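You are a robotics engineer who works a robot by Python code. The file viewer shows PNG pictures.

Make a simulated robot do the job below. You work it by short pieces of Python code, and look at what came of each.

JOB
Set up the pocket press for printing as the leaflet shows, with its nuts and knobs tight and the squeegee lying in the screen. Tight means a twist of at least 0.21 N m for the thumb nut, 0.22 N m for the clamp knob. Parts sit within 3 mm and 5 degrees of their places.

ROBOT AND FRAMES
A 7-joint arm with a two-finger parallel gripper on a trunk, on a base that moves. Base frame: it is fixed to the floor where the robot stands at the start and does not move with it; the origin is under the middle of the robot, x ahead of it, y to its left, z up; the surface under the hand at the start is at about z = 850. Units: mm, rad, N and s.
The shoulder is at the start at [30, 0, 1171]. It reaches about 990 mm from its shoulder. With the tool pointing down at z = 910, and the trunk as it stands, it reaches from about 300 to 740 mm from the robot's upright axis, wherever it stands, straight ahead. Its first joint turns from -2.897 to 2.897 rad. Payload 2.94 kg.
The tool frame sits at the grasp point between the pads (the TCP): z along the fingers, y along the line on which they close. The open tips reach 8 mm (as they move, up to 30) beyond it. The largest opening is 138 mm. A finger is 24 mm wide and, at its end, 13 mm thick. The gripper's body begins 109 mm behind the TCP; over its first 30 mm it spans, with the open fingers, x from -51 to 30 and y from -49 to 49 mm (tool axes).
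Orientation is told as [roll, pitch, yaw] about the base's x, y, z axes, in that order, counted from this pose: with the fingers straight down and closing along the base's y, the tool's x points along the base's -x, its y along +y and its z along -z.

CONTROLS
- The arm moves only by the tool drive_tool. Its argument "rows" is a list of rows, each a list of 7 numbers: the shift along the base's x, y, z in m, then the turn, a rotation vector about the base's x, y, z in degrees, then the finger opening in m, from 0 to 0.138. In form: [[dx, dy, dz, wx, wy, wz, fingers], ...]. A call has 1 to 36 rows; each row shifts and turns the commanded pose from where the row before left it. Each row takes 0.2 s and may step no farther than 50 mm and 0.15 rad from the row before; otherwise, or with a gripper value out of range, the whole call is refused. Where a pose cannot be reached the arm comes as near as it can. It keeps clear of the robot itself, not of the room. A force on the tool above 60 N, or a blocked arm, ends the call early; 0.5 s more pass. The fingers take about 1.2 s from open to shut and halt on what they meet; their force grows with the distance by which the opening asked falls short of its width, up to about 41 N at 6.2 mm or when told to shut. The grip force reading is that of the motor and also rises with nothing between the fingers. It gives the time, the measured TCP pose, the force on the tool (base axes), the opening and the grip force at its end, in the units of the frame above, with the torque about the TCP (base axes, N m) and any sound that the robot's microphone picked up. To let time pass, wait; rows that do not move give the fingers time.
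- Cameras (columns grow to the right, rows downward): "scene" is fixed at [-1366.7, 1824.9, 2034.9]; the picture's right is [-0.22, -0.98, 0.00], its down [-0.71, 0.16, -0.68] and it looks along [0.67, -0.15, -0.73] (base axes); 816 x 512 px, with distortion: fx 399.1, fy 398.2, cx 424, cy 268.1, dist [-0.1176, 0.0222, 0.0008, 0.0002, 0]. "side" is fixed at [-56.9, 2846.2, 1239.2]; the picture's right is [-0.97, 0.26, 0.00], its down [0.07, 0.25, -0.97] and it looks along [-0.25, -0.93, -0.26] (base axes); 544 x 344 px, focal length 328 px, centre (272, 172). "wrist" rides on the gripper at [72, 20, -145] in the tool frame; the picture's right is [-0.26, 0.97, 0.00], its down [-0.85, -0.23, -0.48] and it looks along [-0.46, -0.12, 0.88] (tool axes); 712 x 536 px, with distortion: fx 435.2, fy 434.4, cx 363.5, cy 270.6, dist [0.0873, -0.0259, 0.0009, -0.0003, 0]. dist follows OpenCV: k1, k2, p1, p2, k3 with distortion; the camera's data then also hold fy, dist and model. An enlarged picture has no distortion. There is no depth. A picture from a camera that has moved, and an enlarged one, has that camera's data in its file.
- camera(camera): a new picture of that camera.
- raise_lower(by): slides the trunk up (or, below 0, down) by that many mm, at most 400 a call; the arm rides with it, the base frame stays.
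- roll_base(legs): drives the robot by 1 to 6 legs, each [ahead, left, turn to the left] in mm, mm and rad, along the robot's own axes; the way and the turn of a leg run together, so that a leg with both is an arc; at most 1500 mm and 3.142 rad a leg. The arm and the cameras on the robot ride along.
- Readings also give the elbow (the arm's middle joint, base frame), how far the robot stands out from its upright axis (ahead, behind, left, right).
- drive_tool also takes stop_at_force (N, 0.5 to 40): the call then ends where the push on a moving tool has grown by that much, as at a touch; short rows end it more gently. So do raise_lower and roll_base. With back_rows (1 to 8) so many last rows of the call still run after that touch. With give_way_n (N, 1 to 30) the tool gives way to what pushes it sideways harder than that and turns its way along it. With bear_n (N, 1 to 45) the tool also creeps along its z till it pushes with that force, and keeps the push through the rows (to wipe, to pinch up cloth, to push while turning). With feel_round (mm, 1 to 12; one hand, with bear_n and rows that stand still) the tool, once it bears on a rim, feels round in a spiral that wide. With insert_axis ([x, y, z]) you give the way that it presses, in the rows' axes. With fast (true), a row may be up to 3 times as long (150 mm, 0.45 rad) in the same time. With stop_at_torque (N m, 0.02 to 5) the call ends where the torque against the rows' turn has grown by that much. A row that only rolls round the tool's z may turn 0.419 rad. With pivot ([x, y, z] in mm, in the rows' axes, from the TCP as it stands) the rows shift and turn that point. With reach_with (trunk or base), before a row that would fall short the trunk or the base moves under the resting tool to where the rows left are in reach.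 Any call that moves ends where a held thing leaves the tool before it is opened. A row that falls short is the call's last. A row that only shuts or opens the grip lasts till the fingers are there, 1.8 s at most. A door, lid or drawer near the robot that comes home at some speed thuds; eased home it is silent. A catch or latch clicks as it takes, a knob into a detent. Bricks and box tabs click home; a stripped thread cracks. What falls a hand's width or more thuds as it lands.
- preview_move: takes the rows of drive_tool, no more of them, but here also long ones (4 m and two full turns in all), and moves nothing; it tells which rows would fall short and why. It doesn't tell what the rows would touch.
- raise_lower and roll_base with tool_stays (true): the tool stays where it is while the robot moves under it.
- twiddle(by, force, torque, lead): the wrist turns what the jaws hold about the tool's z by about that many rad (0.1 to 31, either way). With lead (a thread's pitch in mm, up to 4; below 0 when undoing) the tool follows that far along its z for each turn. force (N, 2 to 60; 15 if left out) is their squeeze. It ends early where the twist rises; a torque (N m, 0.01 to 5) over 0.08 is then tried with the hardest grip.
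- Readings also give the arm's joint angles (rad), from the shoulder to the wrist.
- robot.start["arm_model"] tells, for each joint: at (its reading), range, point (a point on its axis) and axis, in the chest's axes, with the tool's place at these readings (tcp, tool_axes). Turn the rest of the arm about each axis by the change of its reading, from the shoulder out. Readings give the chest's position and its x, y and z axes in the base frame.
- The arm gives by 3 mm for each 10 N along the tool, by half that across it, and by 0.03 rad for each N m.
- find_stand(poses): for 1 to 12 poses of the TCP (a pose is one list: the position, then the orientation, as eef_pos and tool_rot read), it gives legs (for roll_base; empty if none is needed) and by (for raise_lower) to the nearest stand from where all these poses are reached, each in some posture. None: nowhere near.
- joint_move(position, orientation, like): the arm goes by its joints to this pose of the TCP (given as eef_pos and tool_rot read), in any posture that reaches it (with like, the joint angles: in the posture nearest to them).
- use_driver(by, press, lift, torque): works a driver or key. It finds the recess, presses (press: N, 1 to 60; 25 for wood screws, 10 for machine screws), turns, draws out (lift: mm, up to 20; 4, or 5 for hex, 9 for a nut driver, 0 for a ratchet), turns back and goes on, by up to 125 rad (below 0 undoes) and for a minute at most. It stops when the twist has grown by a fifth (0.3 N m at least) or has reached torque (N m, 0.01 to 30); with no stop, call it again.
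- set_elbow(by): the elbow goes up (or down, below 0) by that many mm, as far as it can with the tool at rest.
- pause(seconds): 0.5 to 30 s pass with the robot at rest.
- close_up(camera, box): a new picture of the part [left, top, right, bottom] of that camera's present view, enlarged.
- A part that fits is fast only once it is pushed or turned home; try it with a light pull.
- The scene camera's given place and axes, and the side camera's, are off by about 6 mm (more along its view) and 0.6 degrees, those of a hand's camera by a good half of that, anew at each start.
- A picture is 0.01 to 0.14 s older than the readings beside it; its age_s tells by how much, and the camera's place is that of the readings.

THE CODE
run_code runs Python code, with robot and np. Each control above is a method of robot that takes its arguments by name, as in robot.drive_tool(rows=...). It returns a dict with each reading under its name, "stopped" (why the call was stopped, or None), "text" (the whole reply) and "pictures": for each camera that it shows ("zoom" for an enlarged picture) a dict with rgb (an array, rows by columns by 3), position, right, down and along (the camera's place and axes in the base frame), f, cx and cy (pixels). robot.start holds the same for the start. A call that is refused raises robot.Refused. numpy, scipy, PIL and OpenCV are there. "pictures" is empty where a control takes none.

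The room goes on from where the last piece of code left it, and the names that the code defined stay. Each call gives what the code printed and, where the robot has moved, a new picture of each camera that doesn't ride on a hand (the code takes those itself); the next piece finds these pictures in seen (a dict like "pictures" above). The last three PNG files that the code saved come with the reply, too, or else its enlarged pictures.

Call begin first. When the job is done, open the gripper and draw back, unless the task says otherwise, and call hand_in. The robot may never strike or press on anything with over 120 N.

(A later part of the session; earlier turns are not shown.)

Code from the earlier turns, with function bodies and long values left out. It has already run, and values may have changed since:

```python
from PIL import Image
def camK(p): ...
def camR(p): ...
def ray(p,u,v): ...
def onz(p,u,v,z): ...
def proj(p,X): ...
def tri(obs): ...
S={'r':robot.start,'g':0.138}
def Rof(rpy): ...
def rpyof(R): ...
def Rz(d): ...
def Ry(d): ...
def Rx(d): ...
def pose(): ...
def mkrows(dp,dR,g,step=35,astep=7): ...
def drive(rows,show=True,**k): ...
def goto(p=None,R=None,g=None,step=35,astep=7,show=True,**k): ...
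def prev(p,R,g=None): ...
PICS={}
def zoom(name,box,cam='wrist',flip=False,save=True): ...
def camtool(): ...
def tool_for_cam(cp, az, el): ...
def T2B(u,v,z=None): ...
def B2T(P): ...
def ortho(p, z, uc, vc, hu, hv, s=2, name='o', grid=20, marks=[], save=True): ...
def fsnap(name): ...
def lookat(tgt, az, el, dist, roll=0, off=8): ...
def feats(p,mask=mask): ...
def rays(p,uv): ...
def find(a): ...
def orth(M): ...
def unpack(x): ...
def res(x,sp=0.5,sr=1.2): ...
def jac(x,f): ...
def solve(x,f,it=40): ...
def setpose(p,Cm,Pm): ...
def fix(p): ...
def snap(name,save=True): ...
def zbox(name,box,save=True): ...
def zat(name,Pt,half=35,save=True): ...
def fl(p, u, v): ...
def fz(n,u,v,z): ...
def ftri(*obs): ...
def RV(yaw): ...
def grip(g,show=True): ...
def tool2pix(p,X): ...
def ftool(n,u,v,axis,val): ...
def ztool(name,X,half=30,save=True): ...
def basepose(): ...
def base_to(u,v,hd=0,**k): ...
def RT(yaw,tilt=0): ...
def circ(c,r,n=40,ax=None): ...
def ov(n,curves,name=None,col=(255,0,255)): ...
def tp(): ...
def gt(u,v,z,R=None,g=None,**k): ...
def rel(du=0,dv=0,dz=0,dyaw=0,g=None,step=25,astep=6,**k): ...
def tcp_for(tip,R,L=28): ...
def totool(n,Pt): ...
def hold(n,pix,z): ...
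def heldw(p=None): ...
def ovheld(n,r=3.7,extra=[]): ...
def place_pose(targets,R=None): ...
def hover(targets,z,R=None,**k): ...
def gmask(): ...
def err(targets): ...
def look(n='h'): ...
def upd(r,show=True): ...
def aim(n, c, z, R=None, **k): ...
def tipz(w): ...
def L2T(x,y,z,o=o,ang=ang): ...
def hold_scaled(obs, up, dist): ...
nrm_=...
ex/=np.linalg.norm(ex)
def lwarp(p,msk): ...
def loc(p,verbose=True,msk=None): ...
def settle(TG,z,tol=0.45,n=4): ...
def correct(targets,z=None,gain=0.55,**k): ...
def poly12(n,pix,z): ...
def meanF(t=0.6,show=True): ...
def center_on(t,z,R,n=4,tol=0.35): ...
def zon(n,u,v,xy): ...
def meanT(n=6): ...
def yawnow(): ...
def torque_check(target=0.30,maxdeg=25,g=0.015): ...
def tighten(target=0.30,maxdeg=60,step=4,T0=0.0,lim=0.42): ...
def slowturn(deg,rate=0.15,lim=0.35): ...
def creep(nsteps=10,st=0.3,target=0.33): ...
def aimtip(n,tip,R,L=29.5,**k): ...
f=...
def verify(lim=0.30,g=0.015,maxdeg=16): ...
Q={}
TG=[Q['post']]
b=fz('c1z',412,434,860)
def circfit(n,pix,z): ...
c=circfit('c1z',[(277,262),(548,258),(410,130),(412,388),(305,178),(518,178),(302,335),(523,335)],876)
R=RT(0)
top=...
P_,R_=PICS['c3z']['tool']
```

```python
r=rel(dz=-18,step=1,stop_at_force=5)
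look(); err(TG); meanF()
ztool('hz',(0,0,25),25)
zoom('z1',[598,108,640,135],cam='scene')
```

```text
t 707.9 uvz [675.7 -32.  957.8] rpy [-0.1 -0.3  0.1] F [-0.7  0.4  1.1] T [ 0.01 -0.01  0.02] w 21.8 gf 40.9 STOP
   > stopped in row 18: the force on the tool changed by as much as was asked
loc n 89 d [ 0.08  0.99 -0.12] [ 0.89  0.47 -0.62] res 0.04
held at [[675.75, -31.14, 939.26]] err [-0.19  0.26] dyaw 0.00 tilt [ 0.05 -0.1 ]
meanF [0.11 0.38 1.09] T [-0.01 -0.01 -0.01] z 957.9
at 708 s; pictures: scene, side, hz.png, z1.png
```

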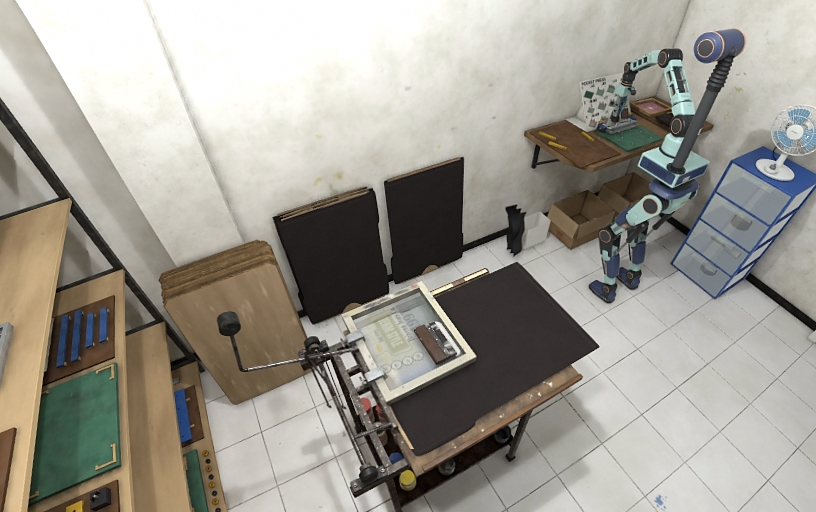

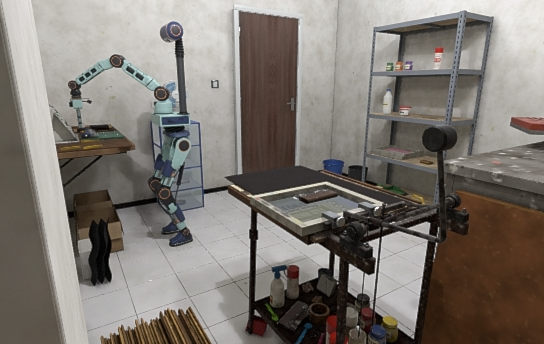

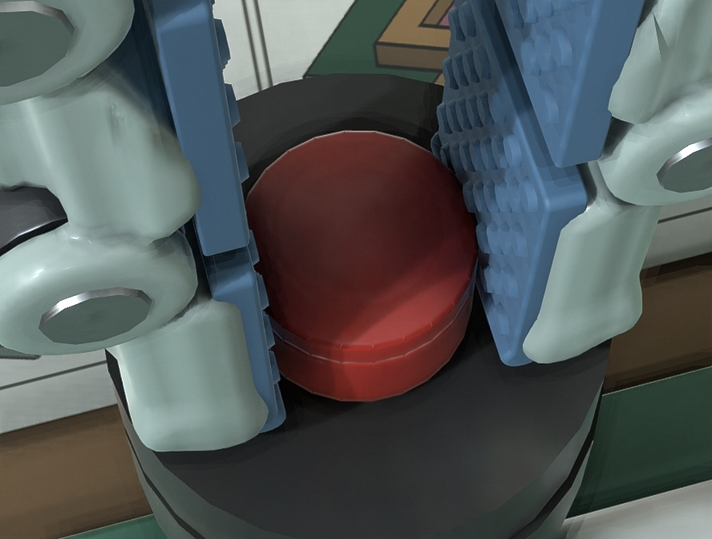

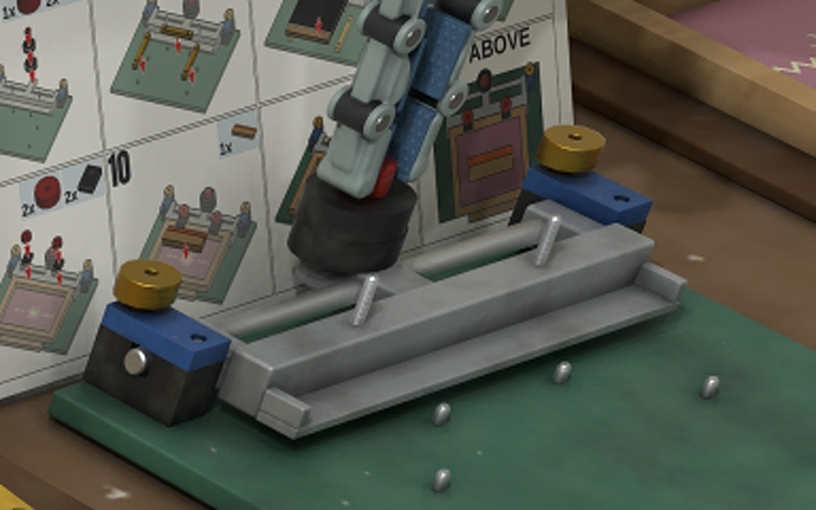

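```python
for i in range(5):
    r=rel(dz=-1.0,step=0.5,show=False); ex=[l for l in r['text'].split('\n') if 'sound' in l or 'heard' in l]
    f=meanF(show=False); loc(snap('h',save=False),verbose=False); print(i,f,heldw()[0],ex)
    if f[2]>10: break
ztool('hz',(0,0,25),25)
```

```text
Traceback (most recent call last):
  File "code105", line 4, in <module>
    f=meanF(show=False); loc(snap('h',save=False),verbose=False); print(i,f,heldw()[0],ex)
                         ~~~^^^^^^^^^^^^^^^^^^^^^^^^^^^^^^^^^^^^
  File "code55", line 39, in loc
    Xs.append(LO+x/LS*ex+y/LS*ey); q.append(LO+(x+a-s+dx)/LS*ex+(y+b-s+dy)/LS*ey)
                 ~~~~^~~
TypeError: can't multiply sequence by non-int of type 'numpy.float64'
at 710 s; pictures: scene, side
```

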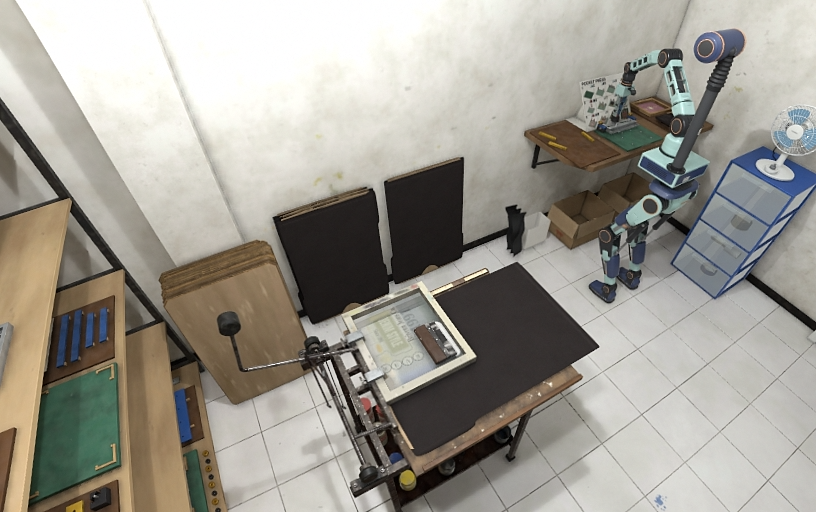

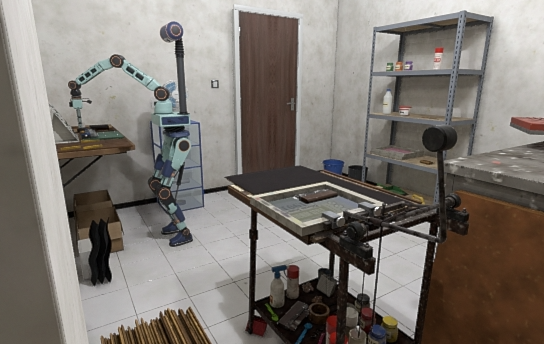

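```python
print(ex,f)
ex=np.cross([0,0,1.],nrm_); ex/=np.linalg.norm(ex)
def extra(r):
    known=('time:','eef_pos','tool_rot','wrist_force:','ft_torque','gripper_width','gripper_force','joint angles','elbow','trunk travel','robot x','stands out','chest p','chest a','joints allow','mean force')
    return [l for l in r['text'].split('\n') if not l.startswith(known)]
loc(snap('h',save=False),verbose=False); print(heldw()[0])
for i in range(4):
    r=rel(dz=-1.0,step=0.5,show=False)
    f=meanF(show=False); loc(snap('h',save=False),verbose=False); print(i,f,heldw()[0],extra(r),extra(S['r']))
    if f[2]>10: break
ztool('hz',(0,0,25),25)
```

```text
[] [-0.    0.38  2.32]
[[675.7  -31.14 939.16]]
0 [-0.3   0.36  4.02] [[675.72 -31.15 939.05]] [] []
1 [-0.38  0.37  5.82] [[675.77 -31.26 938.94]] [] []
2 [-0.39  0.47  7.62] [[675.95 -31.34 938.84]] [] []
3 [-0.51  0.48 10.17] [[676.09 -31.32 938.96]] ['heard: snap'] []
at 714 s; pictures: scene, side, hz.png
```

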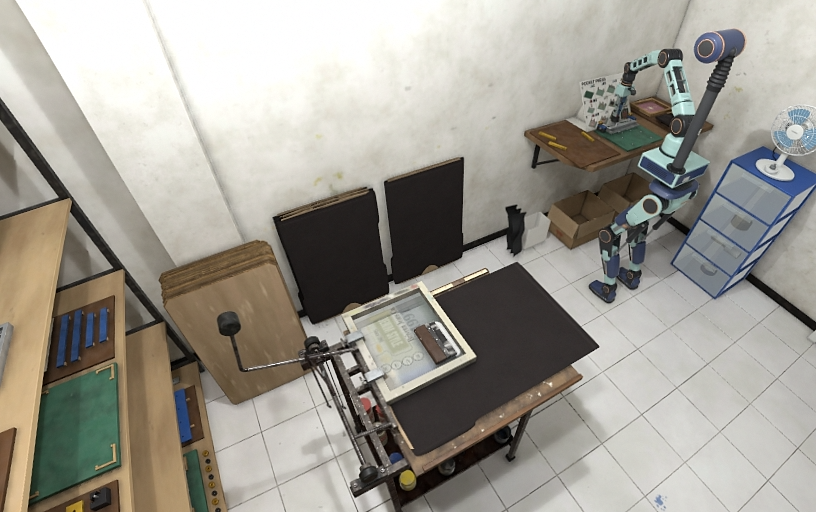

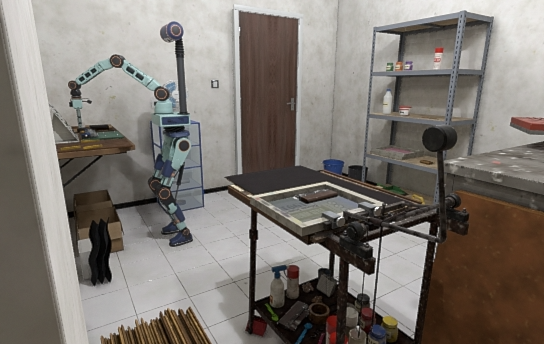

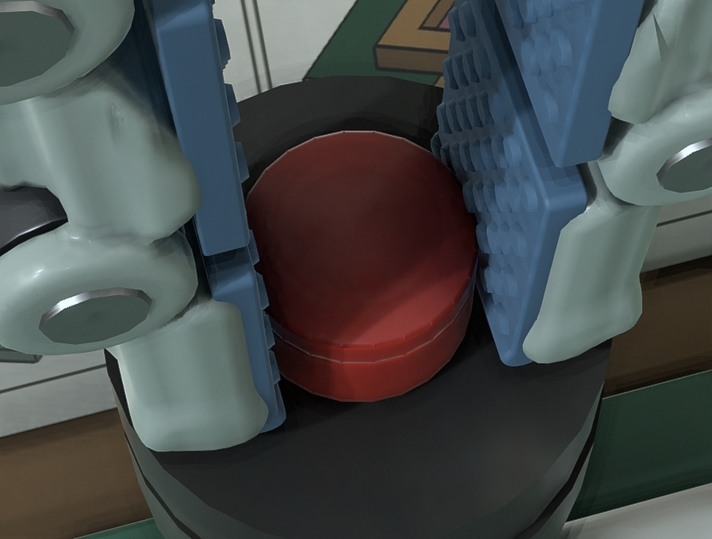

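```python
for i in range(9):
    r=rel(dz=1.0,step=0.5,show=False)
    f=meanF(show=False); loc(snap('h',save=False),verbose=False); print(i,f,heldw()[0],extra(r),extra(S['r']))
    if f[2]<-2.5 or heldw()[0][0,2]>940.5: break
```

```text
0 [-0.41 -0.1   9.66] [[676.15 -31.3  938.93]] [] []
1 [ 1.03 -0.73  6.03] [[676.05 -31.16 939.32]] [] []
2 [-0.38  0.19  5.88] [[676.02 -31.19 939.22]] [] []
3 [ 0.48 -0.22  4.06] [[675.86 -30.96 939.83]] [] []
4 [ 0.34 -0.04  2.24] [[675.72 -31.04 939.76]] [] []
5 [ 0.42 -0.21  0.57] [[675.7  -30.97 939.76]] [] []
6 [-0.03 -0.21 -2.61] [[675.65 -30.96 939.85]] [] []
at 722 s; pictures: scene, side
```

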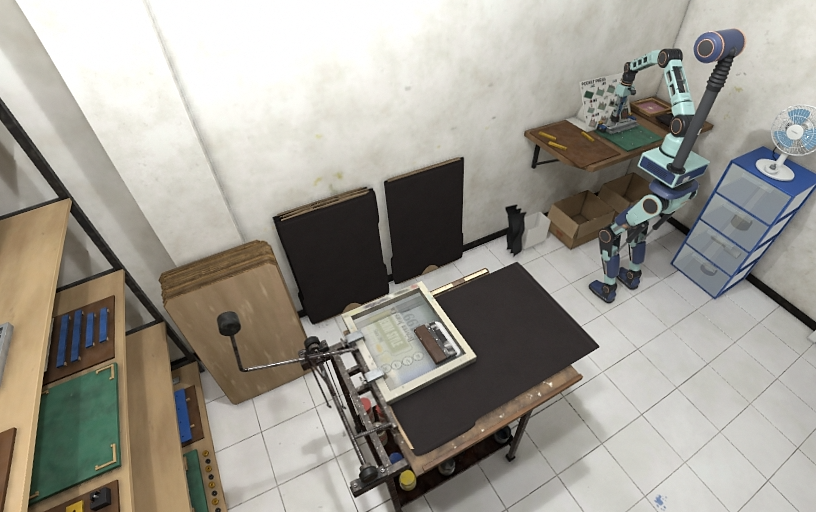

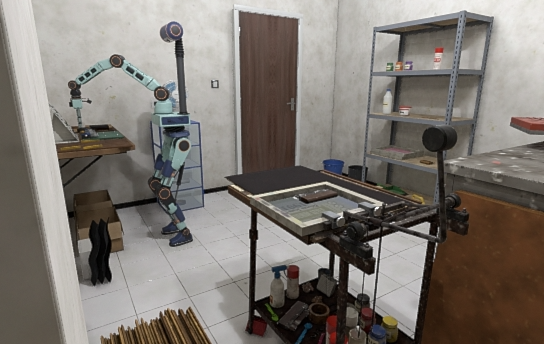

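```python
rel(dz=-0.8); grip(0.036); rel(dz=35,step=10,stop_at_force=5); rel(du=-60,dz=20)
R=RT(-98.3)
gt(600,180,1010,RT(-50),0.124); gt(637,242,980,R); gt(637,242,930)
snap('s1'); zat('s1z',(637,238,871),48)
```

```text
t 722.3 uvz [673.6 -30.3 959.9] rpy [ 0.1 -0.1  0. ] F [-0.2 -0.6 -0.3] T [ 0.08  0.01 -0.01] w 21.5 gf 41.5 
t 722.9 uvz [673.7 -30.3 960. ] rpy [ 0.1 -0.2  0. ] F [ 0.3 -0.4  0.4] T [-0.   -0.04  0.01] w 36.1 gf 0.0 
   > mean force: [-0.04, 0.09, -0.43]
t 724.8 uvz [673.6 -31.  995.5] rpy [ 0.1 -0.1  0. ] F [0.  0.  0.1] T [-0.    0.03  0.02] w 36.5 gf 0.1 
t 725.8 uvz [ 614.2  -31.2 1014.8] rpy [-0.1 -0.2  0. ] F [ 0.5 -0.7 -0.1] T [ 0.02 -0.02  0.  ] w 35.7 gf 0.0 
t 727.9 uvz [ 601.   180.5 1011.2] rpy [ -0.1   0.  -49.9] F [-1.3  0.3  0.9] T [-0.03 -0.01  0.  ] w 123.4 gf 0.1 
t 729.8 uvz [637.3 241.9 977.7] rpy [ -0.2   0.  -98.5] F [-0.2 -0.3  0.5] T [-0.02  0.02 -0.04] w 123.4 gf 0.1 
t 730.7 uvz [635.9 241.7 929.7] rpy [ -0.2   0.1 -98.3] F [ 0.3  0.1 -0.2] T [ 0.02 -0.01  0.01] w 123.4 gf 0.0
at 731 s; pictures: scene, side, s1.png, s1z.png
```

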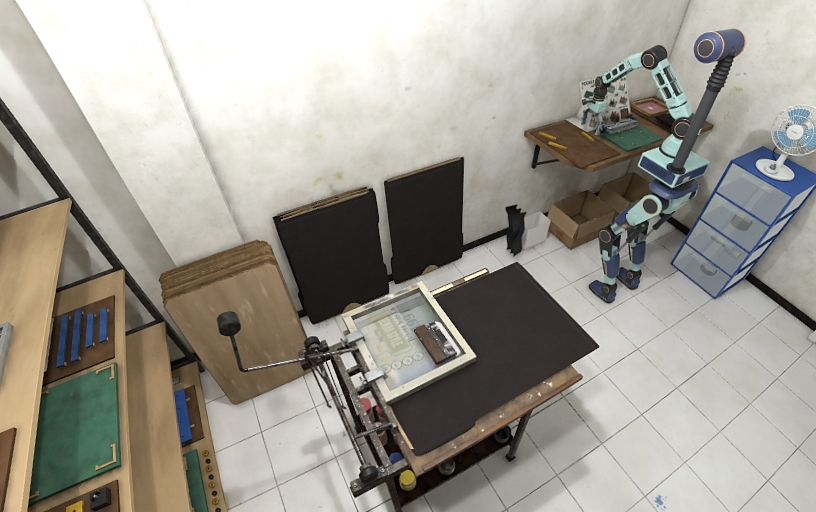

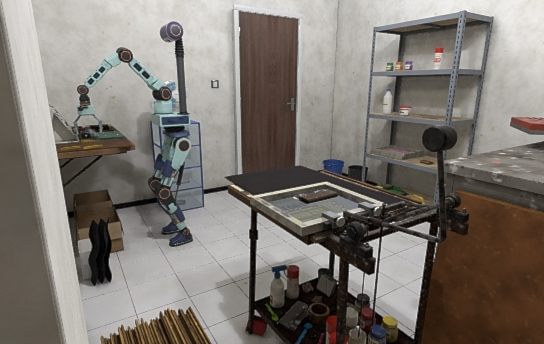

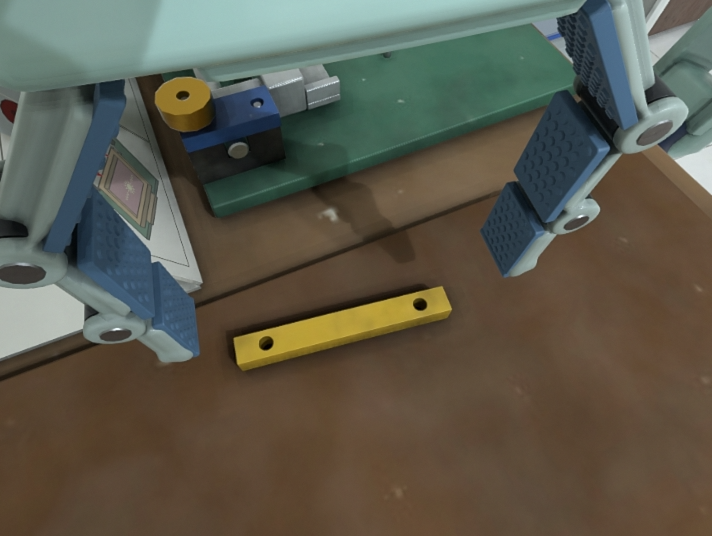

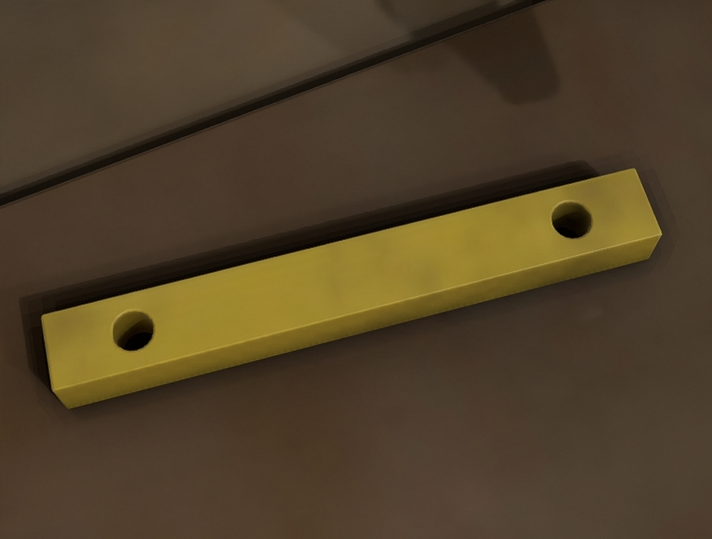

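```python
b=fz('s1z',69,409,860); print(b,zon('s1z',52,391,b)); b=fz('s1z',648,260,860); print(b,zon('s1z',662,235,b))
a,b=fz('s1z',133,330.5,871),fz('s1z',572,219,871); print(a,b,np.linalg.norm(a-b))
print([fz('s1z',*q,871) for q in [(41,315),(52,391),(662,235),(636,168)]])
def pick_stop(a,b,off,n='s1'):
    c=(a+b)/2; yaw=np.degrees(np.arctan2(*(a-b)[[1,0]])); R=RT(yaw-90); cc=c-B2T(R[:,0]*off)
    aim(n,cc,893,R,g=0.122,stop_at_force=5)
    snap('s2',save=False); aim('s2',cc,883,R,step=3,stop_at_force=4)
    grip(0.114); grip(0.098)
    snap('s3',save=False); ztool('s3a',(off,40,12),14); ztool('s3b',(off,-40,12),14); ztool('s3z',(off,0,12),50)
pick_stop(a,b,-5)
```

```text
[692.1  237.69 860.  ] [692.44 237.8  872.36]
[584.07 254.29 860.  ] [584.03 254.34 872.21]
[676.65 232.71 871.  ] [596.94 244.71 871.  ] 80.60783887742352
[array([690.44, 223.6 , 871.  ]), array([692.6 , 237.32, 871.  ]), array([583.54, 254.  , 871.  ]), array([581.18, 240.4 , 871.  ])]
t 732.6 uvz [637.1 244.7 893.1] rpy [  0.2  -0.2 -98.3] F [-0.2 -0.8  0.9] T [-0.02  0.02  0.  ] w 122.1 gf 0.0 
t 733.9 uvz [639.4 244.9 882. ] rpy [ -0.1   0.2 -98.7] F [-0.  -0.4  0.3] T [-0.03 -0.02 -0.01] w 122.1 gf 0.0 
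t 734.4 uvz [639.4 244.8 882. ] rpy [ -0.1   0.2 -98.7] F [-0.5 -0.1  0.2] T [-0.   -0.01  0.01] w 114.3 gf 0.1 
   > mean force: [0.04, 0.08, -0.09]
t 735.2 uvz [639.3 244.8 882.2] rpy [ -0.1   0.2 -98.7] F [ 0.2 -0.1  1. ] T [ 0.02 -0.03  0.03] w 110.2 gf 41.1 
   > mean force: [0.22, 0.08, 0.09]
at 735 s; pictures: scene, side, s3a.png, s3b.png, s3z.png
```

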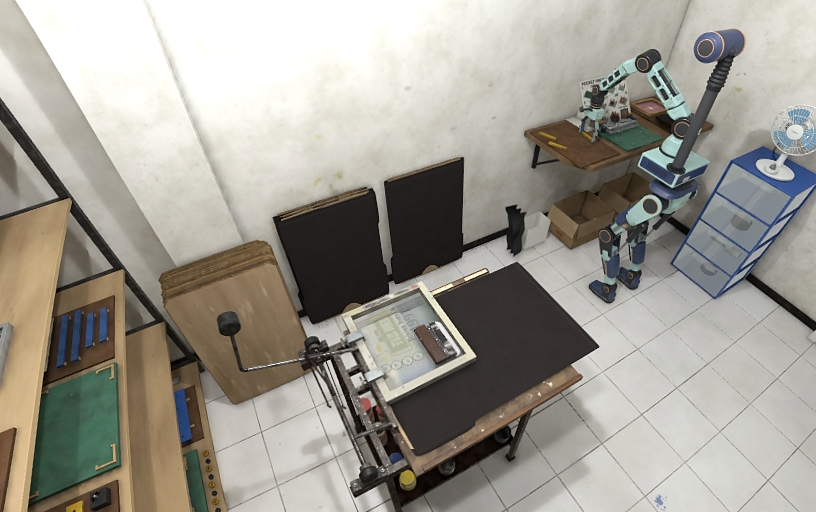

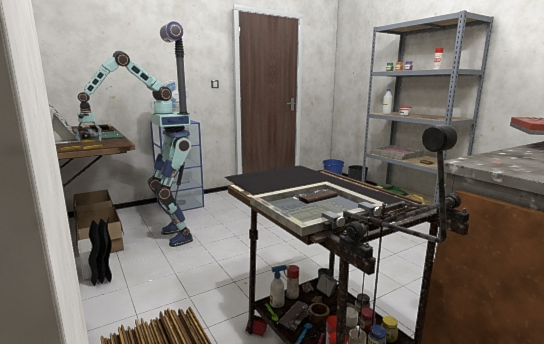

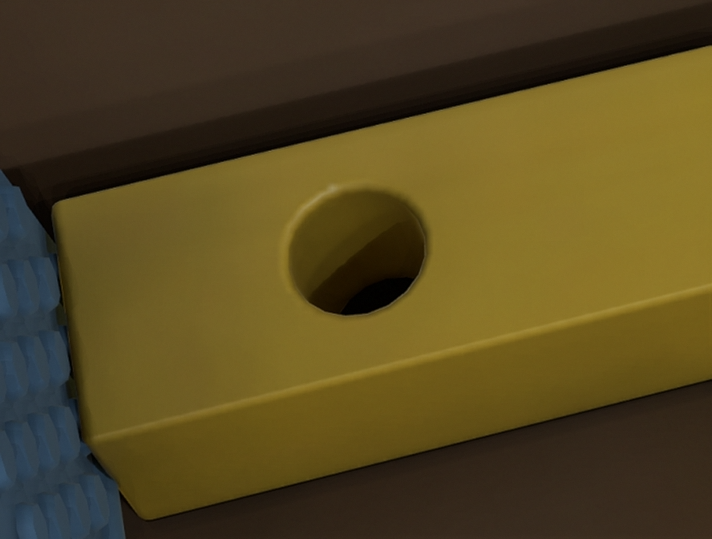

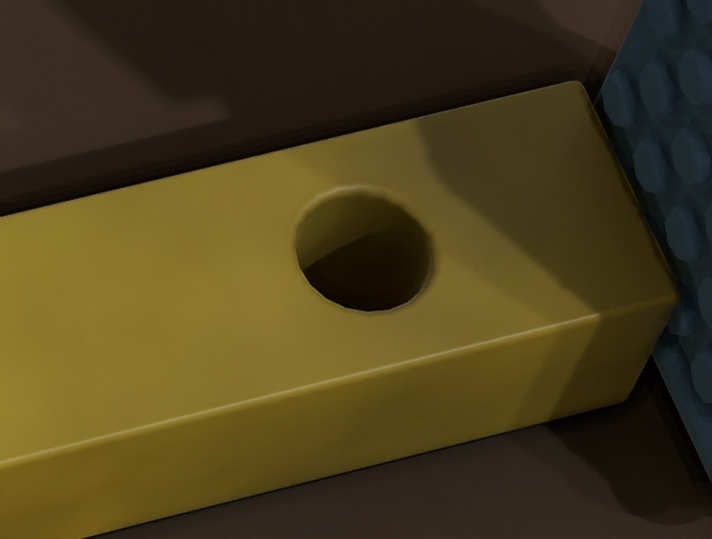

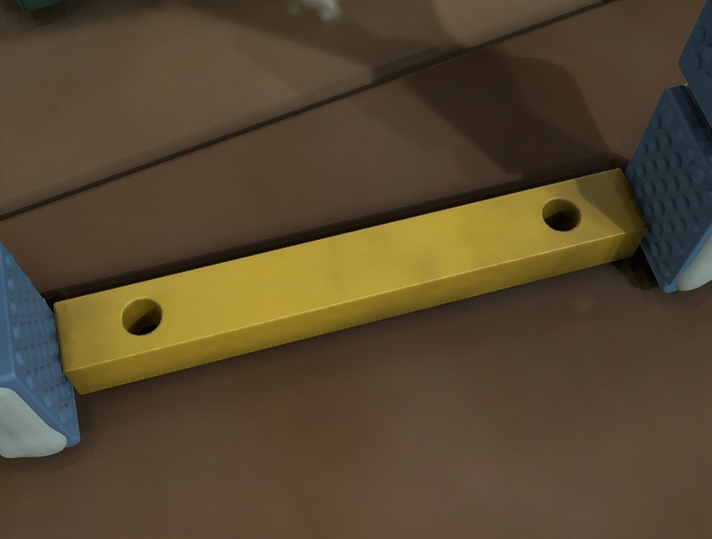

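```python
up=PICS['s3']['tool'][1][2].copy()
hold_scaled([('s3a',357,249.5),('s3b',365,247.5)],up,80.15); print(heldw(PICS['s3']))
rel(dz=8,step=4); rel(dz=100)
TG=[Q['bL'],Q['bR']]
gt(540,150,990,RT(-45)); gt(545,-31,980,RT(0))
hover(TG,915,step=15)
settle(TG,891,tol=0.45,n=5)
Image.fromarray(S['last']['rgb'][::-1,::-1]).save('h.png')
ztool('hz',(-5,0,20),50); ovheld('hz',3.7,extra=[circ(t,2) for t in TG])
```

```text
held {'pts': array([[ -5.67,  39.54,  11.3 ],
       [ -5.79, -40.61,  11.38]]), 'up': array([ 0., -0., -1.])}
(array([[676.7 , 232.64, 871.2 ],
       [597.45, 244.67, 871.2 ]]), array([ 0., -0.,  1.]))
t 735.9 uvz [639.3 245.  891.7] rpy [  0.    0.2 -98.7] F [-0.4 -0.6  0. ] T [-0.02 -0.04  0.02] w 110.2 gf 40.5 
t 737.2 uvz [639.1 243.6 991.3] rpy [ -0.1   0.1 -98.7] F [ 0.6  0.7 -0.2] T [-0.   -0.01 -0.03] w 110.2 gf 40.7 
t 739.3 uvz [540.1 151.3 988.6] rpy [ -0.3   0.2 -45.1] F [ 0.6 -0.2 -0.4] T [-0.    0.02 -0.02] w 110.2 gf 40.7 
t 741.2 uvz [545.4 -32.5 980.9] rpy [ 0.3 -0.3 -0.3] F [ 0.7 -1.1 -0.1] T [-0.02  0.01 -0.06] w 110.2 gf 40.8 
t 742.5 uvz [561.3 -30.1 926.5] rpy [-0.2  0.2  0.1] F [-1.1  0.5 -0.1] T [-0.02 -0.03  0.01] w 110.2 gf 40.7 
loc: few 9
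held at [[567.07, 9.59, 915.48], [567.45, -70.56, 915.68]] err [ 0.87 -0.74] dyaw -0.31 tilt [-0.01  0.14]
loc: few 5
held at [[567.5, 9.11, 891.15], [567.89, -71.04, 891.32]] err [ 0.44 -0.26] dyaw -0.32 tilt [-0.09  0.12]
loc: few 5
held at [[567.73, 9.04, 891.04], [568.12, -71.11, 891.21]] err [ 0.21 -0.19] dyaw -0.32 tilt [-0.08  0.12]
at 744 s; pictures: scene, side, h.png, hz.png
```

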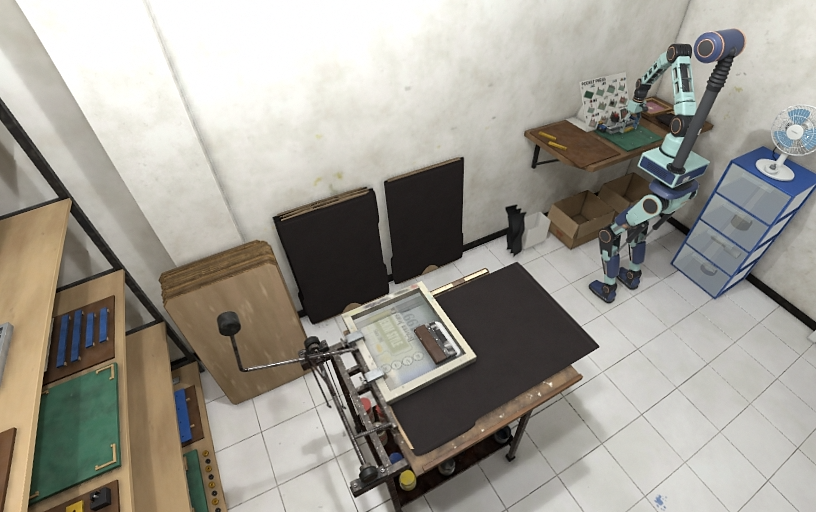

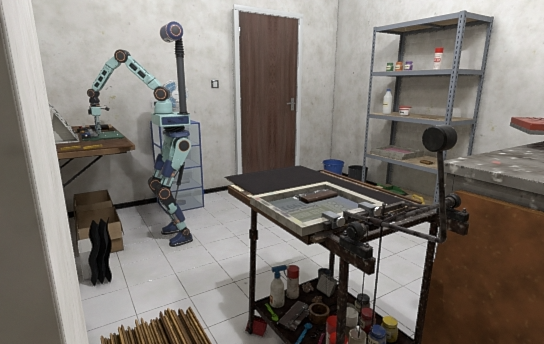

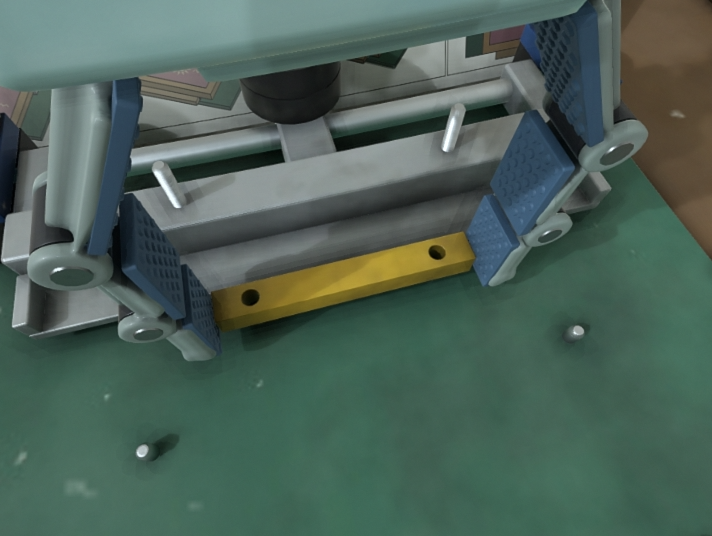

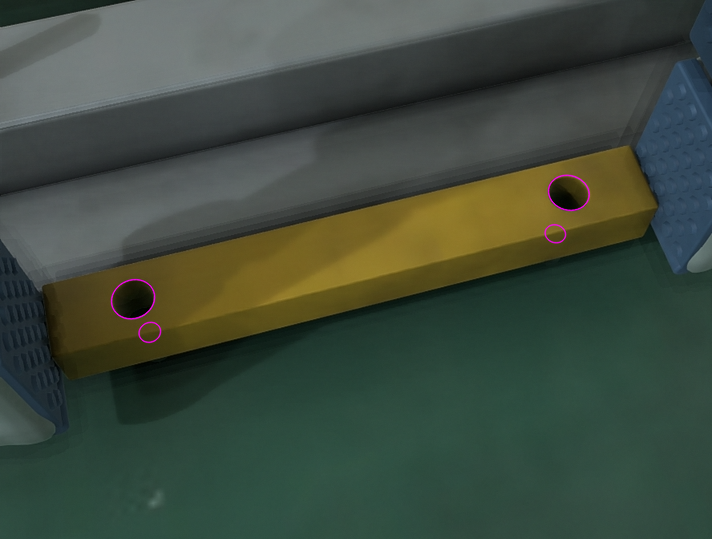

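```python
PINS={'bL':np.array([568.15,8.97,875.0]),'bR':np.array([568.15,-71.43,875.0]),'sL':np.array([524.2,57.6,875.0]),'sR':np.array([524.2,-120.1,875.0]),'fL':np.array([444.0,57.5,875.0]),'fR':np.array([444.0,-120.1,875.0])}
def pinview(keys,half=9):
    ims=[]
    for k in keys:
        zat('pv'+k,PINS[k],half,save=False); ov('pv'+k,[circ(PINS[k],1.9)],name='tmp'); ims.append(np.array(Image.open('tmp.png')))
    import os; os.remove('tmp.png')
    h=min(i.shape[0] for i in ims); Image.fromarray(np.hstack([i[:h] for i in ims])).save('pins.png'); print([i.shape for i in ims])
pinview(['sL','sR'])
```

```text
[(539, 712, 3), (539, 712, 3)]
at 744 s; pictures: pins.png
```

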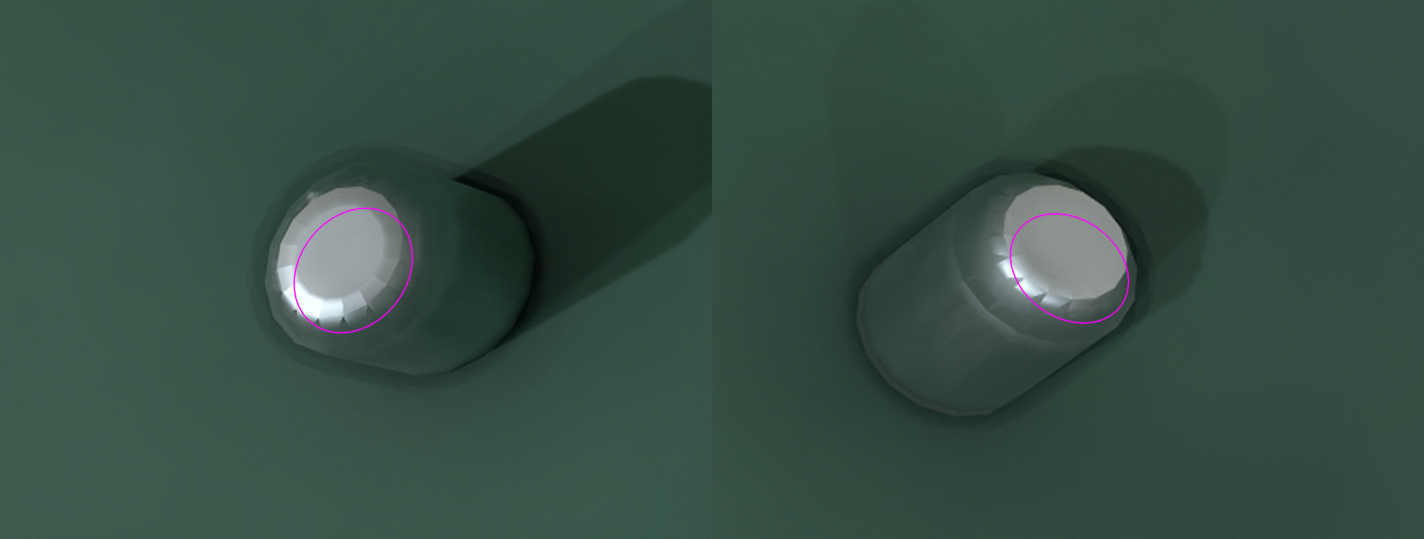

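```python
dL=fz('pvsL',343,243,875)-PINS['sL']; dR=fz('pvsR',1066-712,241,875)-PINS['sR']; print(dL,dR)
d=(dL+dR)/2; e,dy,_=err(TG); print(d[:2]+e[:2])
rel(du=0.6*(d[0]+e[0]),dv=0.6*(d[1]+e[1]),dz=-1)
r=rel(dz=-16,step=1,stop_at_force=6)
look(); err(TG); meanF()
ztool('hz',(-5,0,20),50); pinview(['sL','sR'])
```

```text
[ 0.92  0.27 -0.  ] [ 0.86 -0.37 -0.  ]
held at [[567.73, 9.04, 891.04], [568.12, -71.11, 891.21]] err [ 0.21 -0.19] dyaw -0.32 tilt [-0.08  0.12]
[ 1.1  -0.24]
t 744.5 uvz [562.6 -32.4 900.5] rpy [-0.2  0.2  0.1] F [-0.4  0.6 -0.9] T [-0.01 -0.02 -0.01] w 110.2 gf 40.6 
t 748.1 uvz [563.  -31.1 888.8] rpy [-0.1  0.1  0.1] F [ 0.1 -0.   0. ] T [ 0.08 -0.01 -0.03] w 110.2 gf 40.8 STOP
   > stopped in row 16: the force on the tool changed by as much as was asked
loc: few 0
held at [[568.45, 8.33, 878.25], [568.82, -71.82, 878.39]] err [-0.5   0.52] dyaw -0.30 tilt [-0.08  0.1 ]
meanF [-0.46 -0.19  0.58] T [ 0.06 -0.01  0.03] z 888.8
[(539, 712, 3), (539, 712, 3)]
at 749 s; pictures: scene, side, hz.png, pins.png
```

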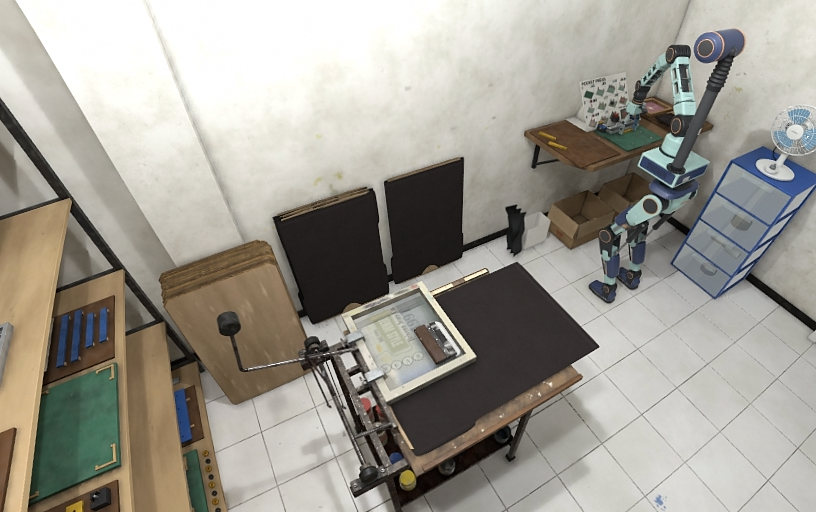

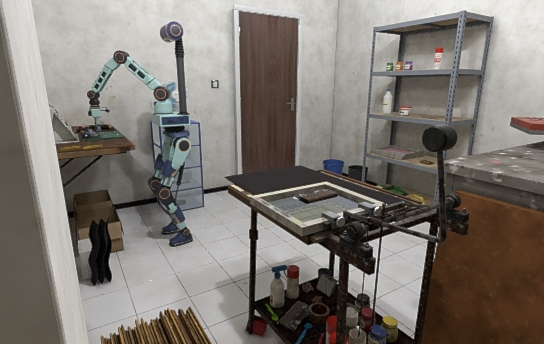

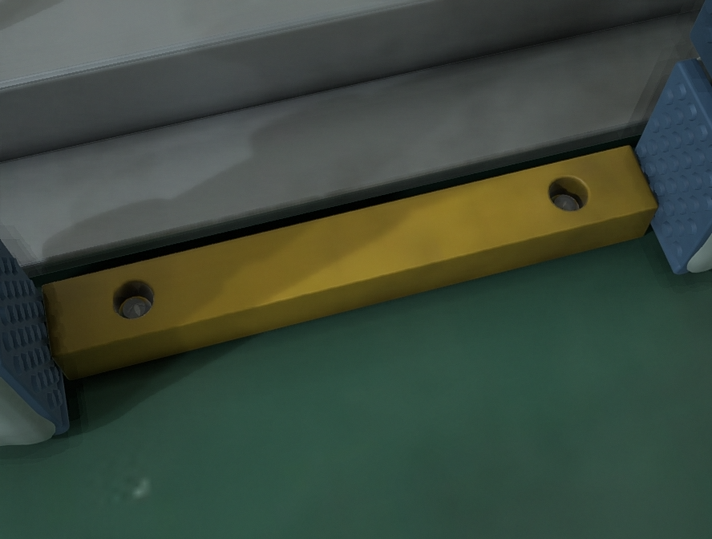

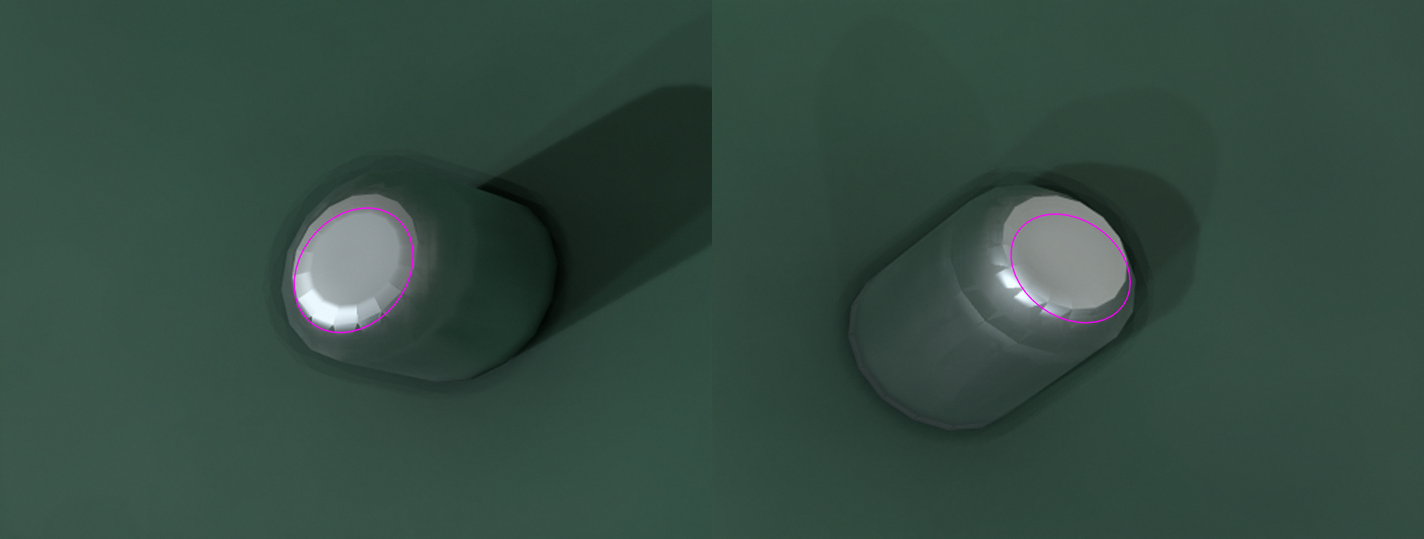

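```python
def press(maxF=18,n=12,st=1.2):
    tot=0
    for i in range(n):
        r=rel(dz=-st,step=0.6,show=False); tot+=st
        f=meanF(0.5,show=False); print('%.1f'%tot,f.round(1),S['r']['eef_pos'][2],extra(r),extra(S['r']))
        if f[2]>maxF: break
    rel(dz=tot,step=1.5); meanF()
press()
ztool('hz',(-5,0,20),50)
```

```text
1.2 [ 0.1 -0.2  2.6] 888.7 [] []
2.4 [-0.5 -0.1  5. ] 888.7 [] []
3.6 [-1.4 -0.   9.2] 888.7 [] []
4.8 [-1.3  0.5 11.2] 888.7 [] []
6.0 [-1.7  0.4 13.4] 888.7 [] []
7.2 [-1.4  0.7 15.6] 888.6 [] []
8.4 [-2.4  0.9 17.9] 888.6 [] []
9.6 [-2.8  1.2 19.7] 888.5 [] []
t 758.3 uvz [562.9 -31.  888.6] rpy [-0.1  0.1  0.2] F [-0.5  1.  -0.3] T [ 0.02 -0.01 -0.01] w 110.2 gf 40.9 
meanF [-0.28 -0.09 -0.18] T [0.02 0.02 0.  ] z 888.7
at 759 s; pictures: scene, side, hz.png
```

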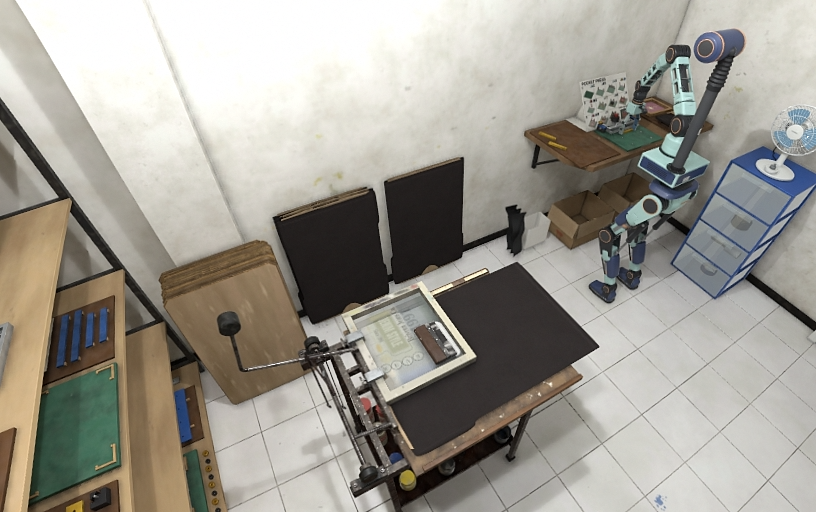

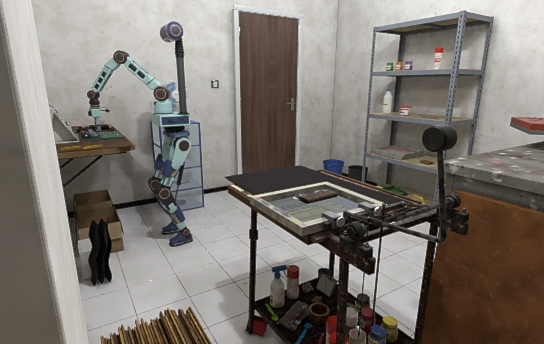

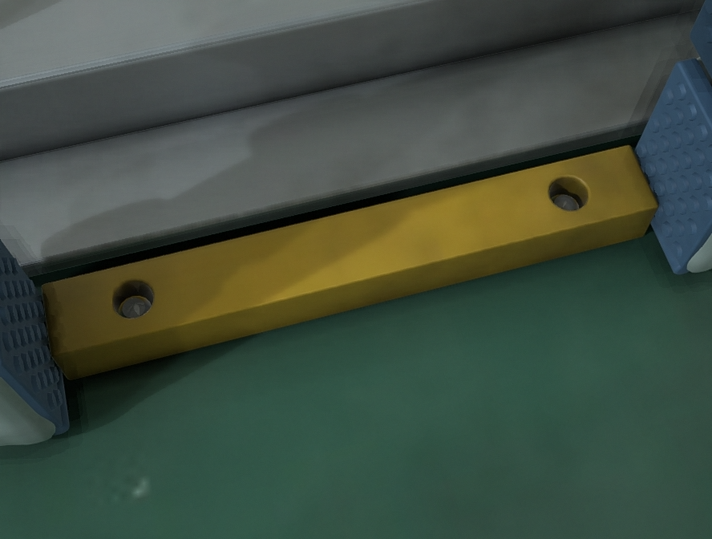

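```python
grip(0.119); rel(dz=30,step=8,stop_at_force=5); rel(du=-20,dz=70)
R=RT(-69)
gt(580,300,1000,RT(-50),0.124); gt(638,482,980,R); gt(638,482,930)
snap('s1'); zat('s1z',(638,482,871),50)
```

```text
t 759.5 uvz [563.  -31.2 888.9] rpy [-0.2  0.1 -0.3] F [ 0.   0.5 -0.3] T [-0.04  0.01  0.01] w 119.2 gf 0.7 
   > mean force: [0.18, 0.28, -0.13]
t 761.2 uvz [561.7 -31.3 920.3] rpy [-0.2  0.1 -0.3] F [-0.6 -0.6 -0.1] T [ 0.03 -0.01  0.02] w 119.2 gf 0.0 
t 762.3 uvz [543.8 -29.9 989.9] rpy [-0.2  0.1 -0.3] F [-0.5  0.4 -0.3] T [ 0.01  0.05 -0.01] w 119.2 gf 0.0 
t 764.7 uvz [ 579.2  299.1 1000.2] rpy [ -0.1  -0.1 -49.9] F [ 0.5 -0.2 -0.5] T [0.02 0.   0.03] w 124.4 gf 0.1 
t 766.3 uvz [638.  482.6 978.9] rpy [ -0.3   0.1 -68.8] F [-0.3 -1.  -0.2] T [-0.01 -0.01 -0.02] w 124.4 gf 0.1 
t 767.2 uvz [638.  481.2 930.2] rpy [ -0.1   0.3 -69. ] F [-0.5 -0.1 -0.5] T [ 0.02 -0.01  0.01] w 124.4 gf 0.0
at 767 s; pictures: scene, side, s1.png, s1z.png
```

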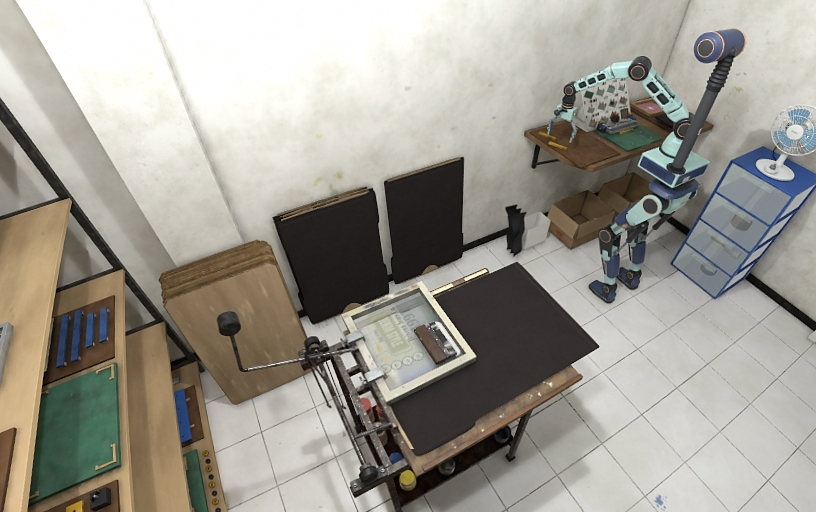

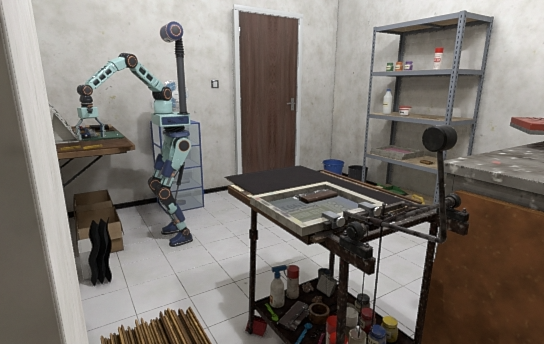

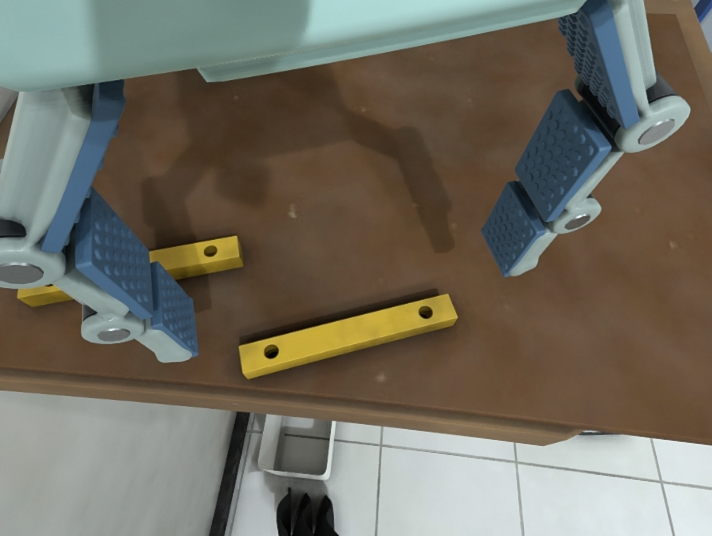

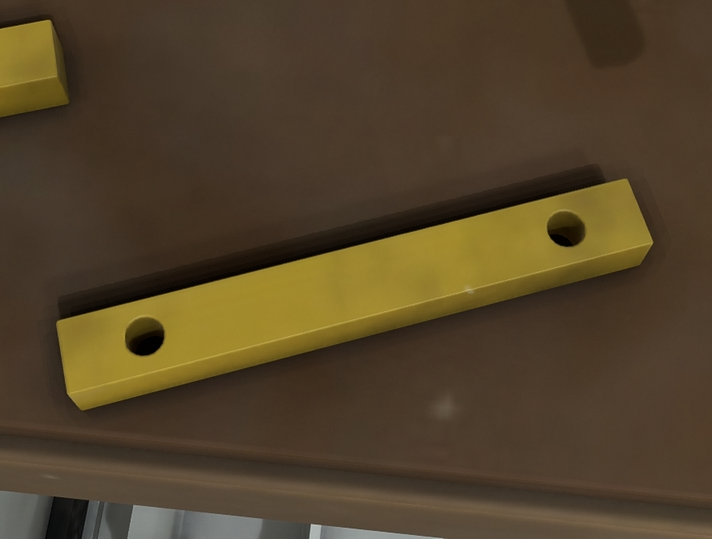

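```python
a,b=fz('s1z',145,336,871.8),fz('s1z',566,228,871.8); print(a,b,np.linalg.norm(a-b))
pick_stop(a,b,0)
```

```text
[674.2  498.43 871.8 ] [599.48 469.84 871.8 ] 80.00971914994045
t 769.1 uvz [637.3 484.2 893.2] rpy [  0.2  -0.1 -68.8] F [0.3 1.1 0. ] T [ 0.01 -0.    0.02] w 122.7 gf 0.1 
t 770.3 uvz [636.9 483.9 883.8] rpy [  0.1  -0.1 -69.3] F [ 0.3 -0.3  0.2] T [-0.    0.02  0.01] w 122.7 gf 0.0 
t 770.9 uvz [636.9 483.9 883.8] rpy [  0.1  -0.1 -69.3] F [ 0.6 -0.1  0.7] T [ 0.01 -0.   -0.04] w 114.3 gf 0.0 
   > mean force: [-0.41, 0.34, -0.21]
t 771.6 uvz [637.1 483.5 882.8] rpy [  0.1  -0.1 -69.3] F [ 0.5 -0.4  0.4] T [0. 0. 0.] w 109.8 gf 41.0 
   > mean force: [-0.01, 0.24, 0.17]
at 772 s; pictures: scene, side, s3a.png, s3b.png, s3z.png
```

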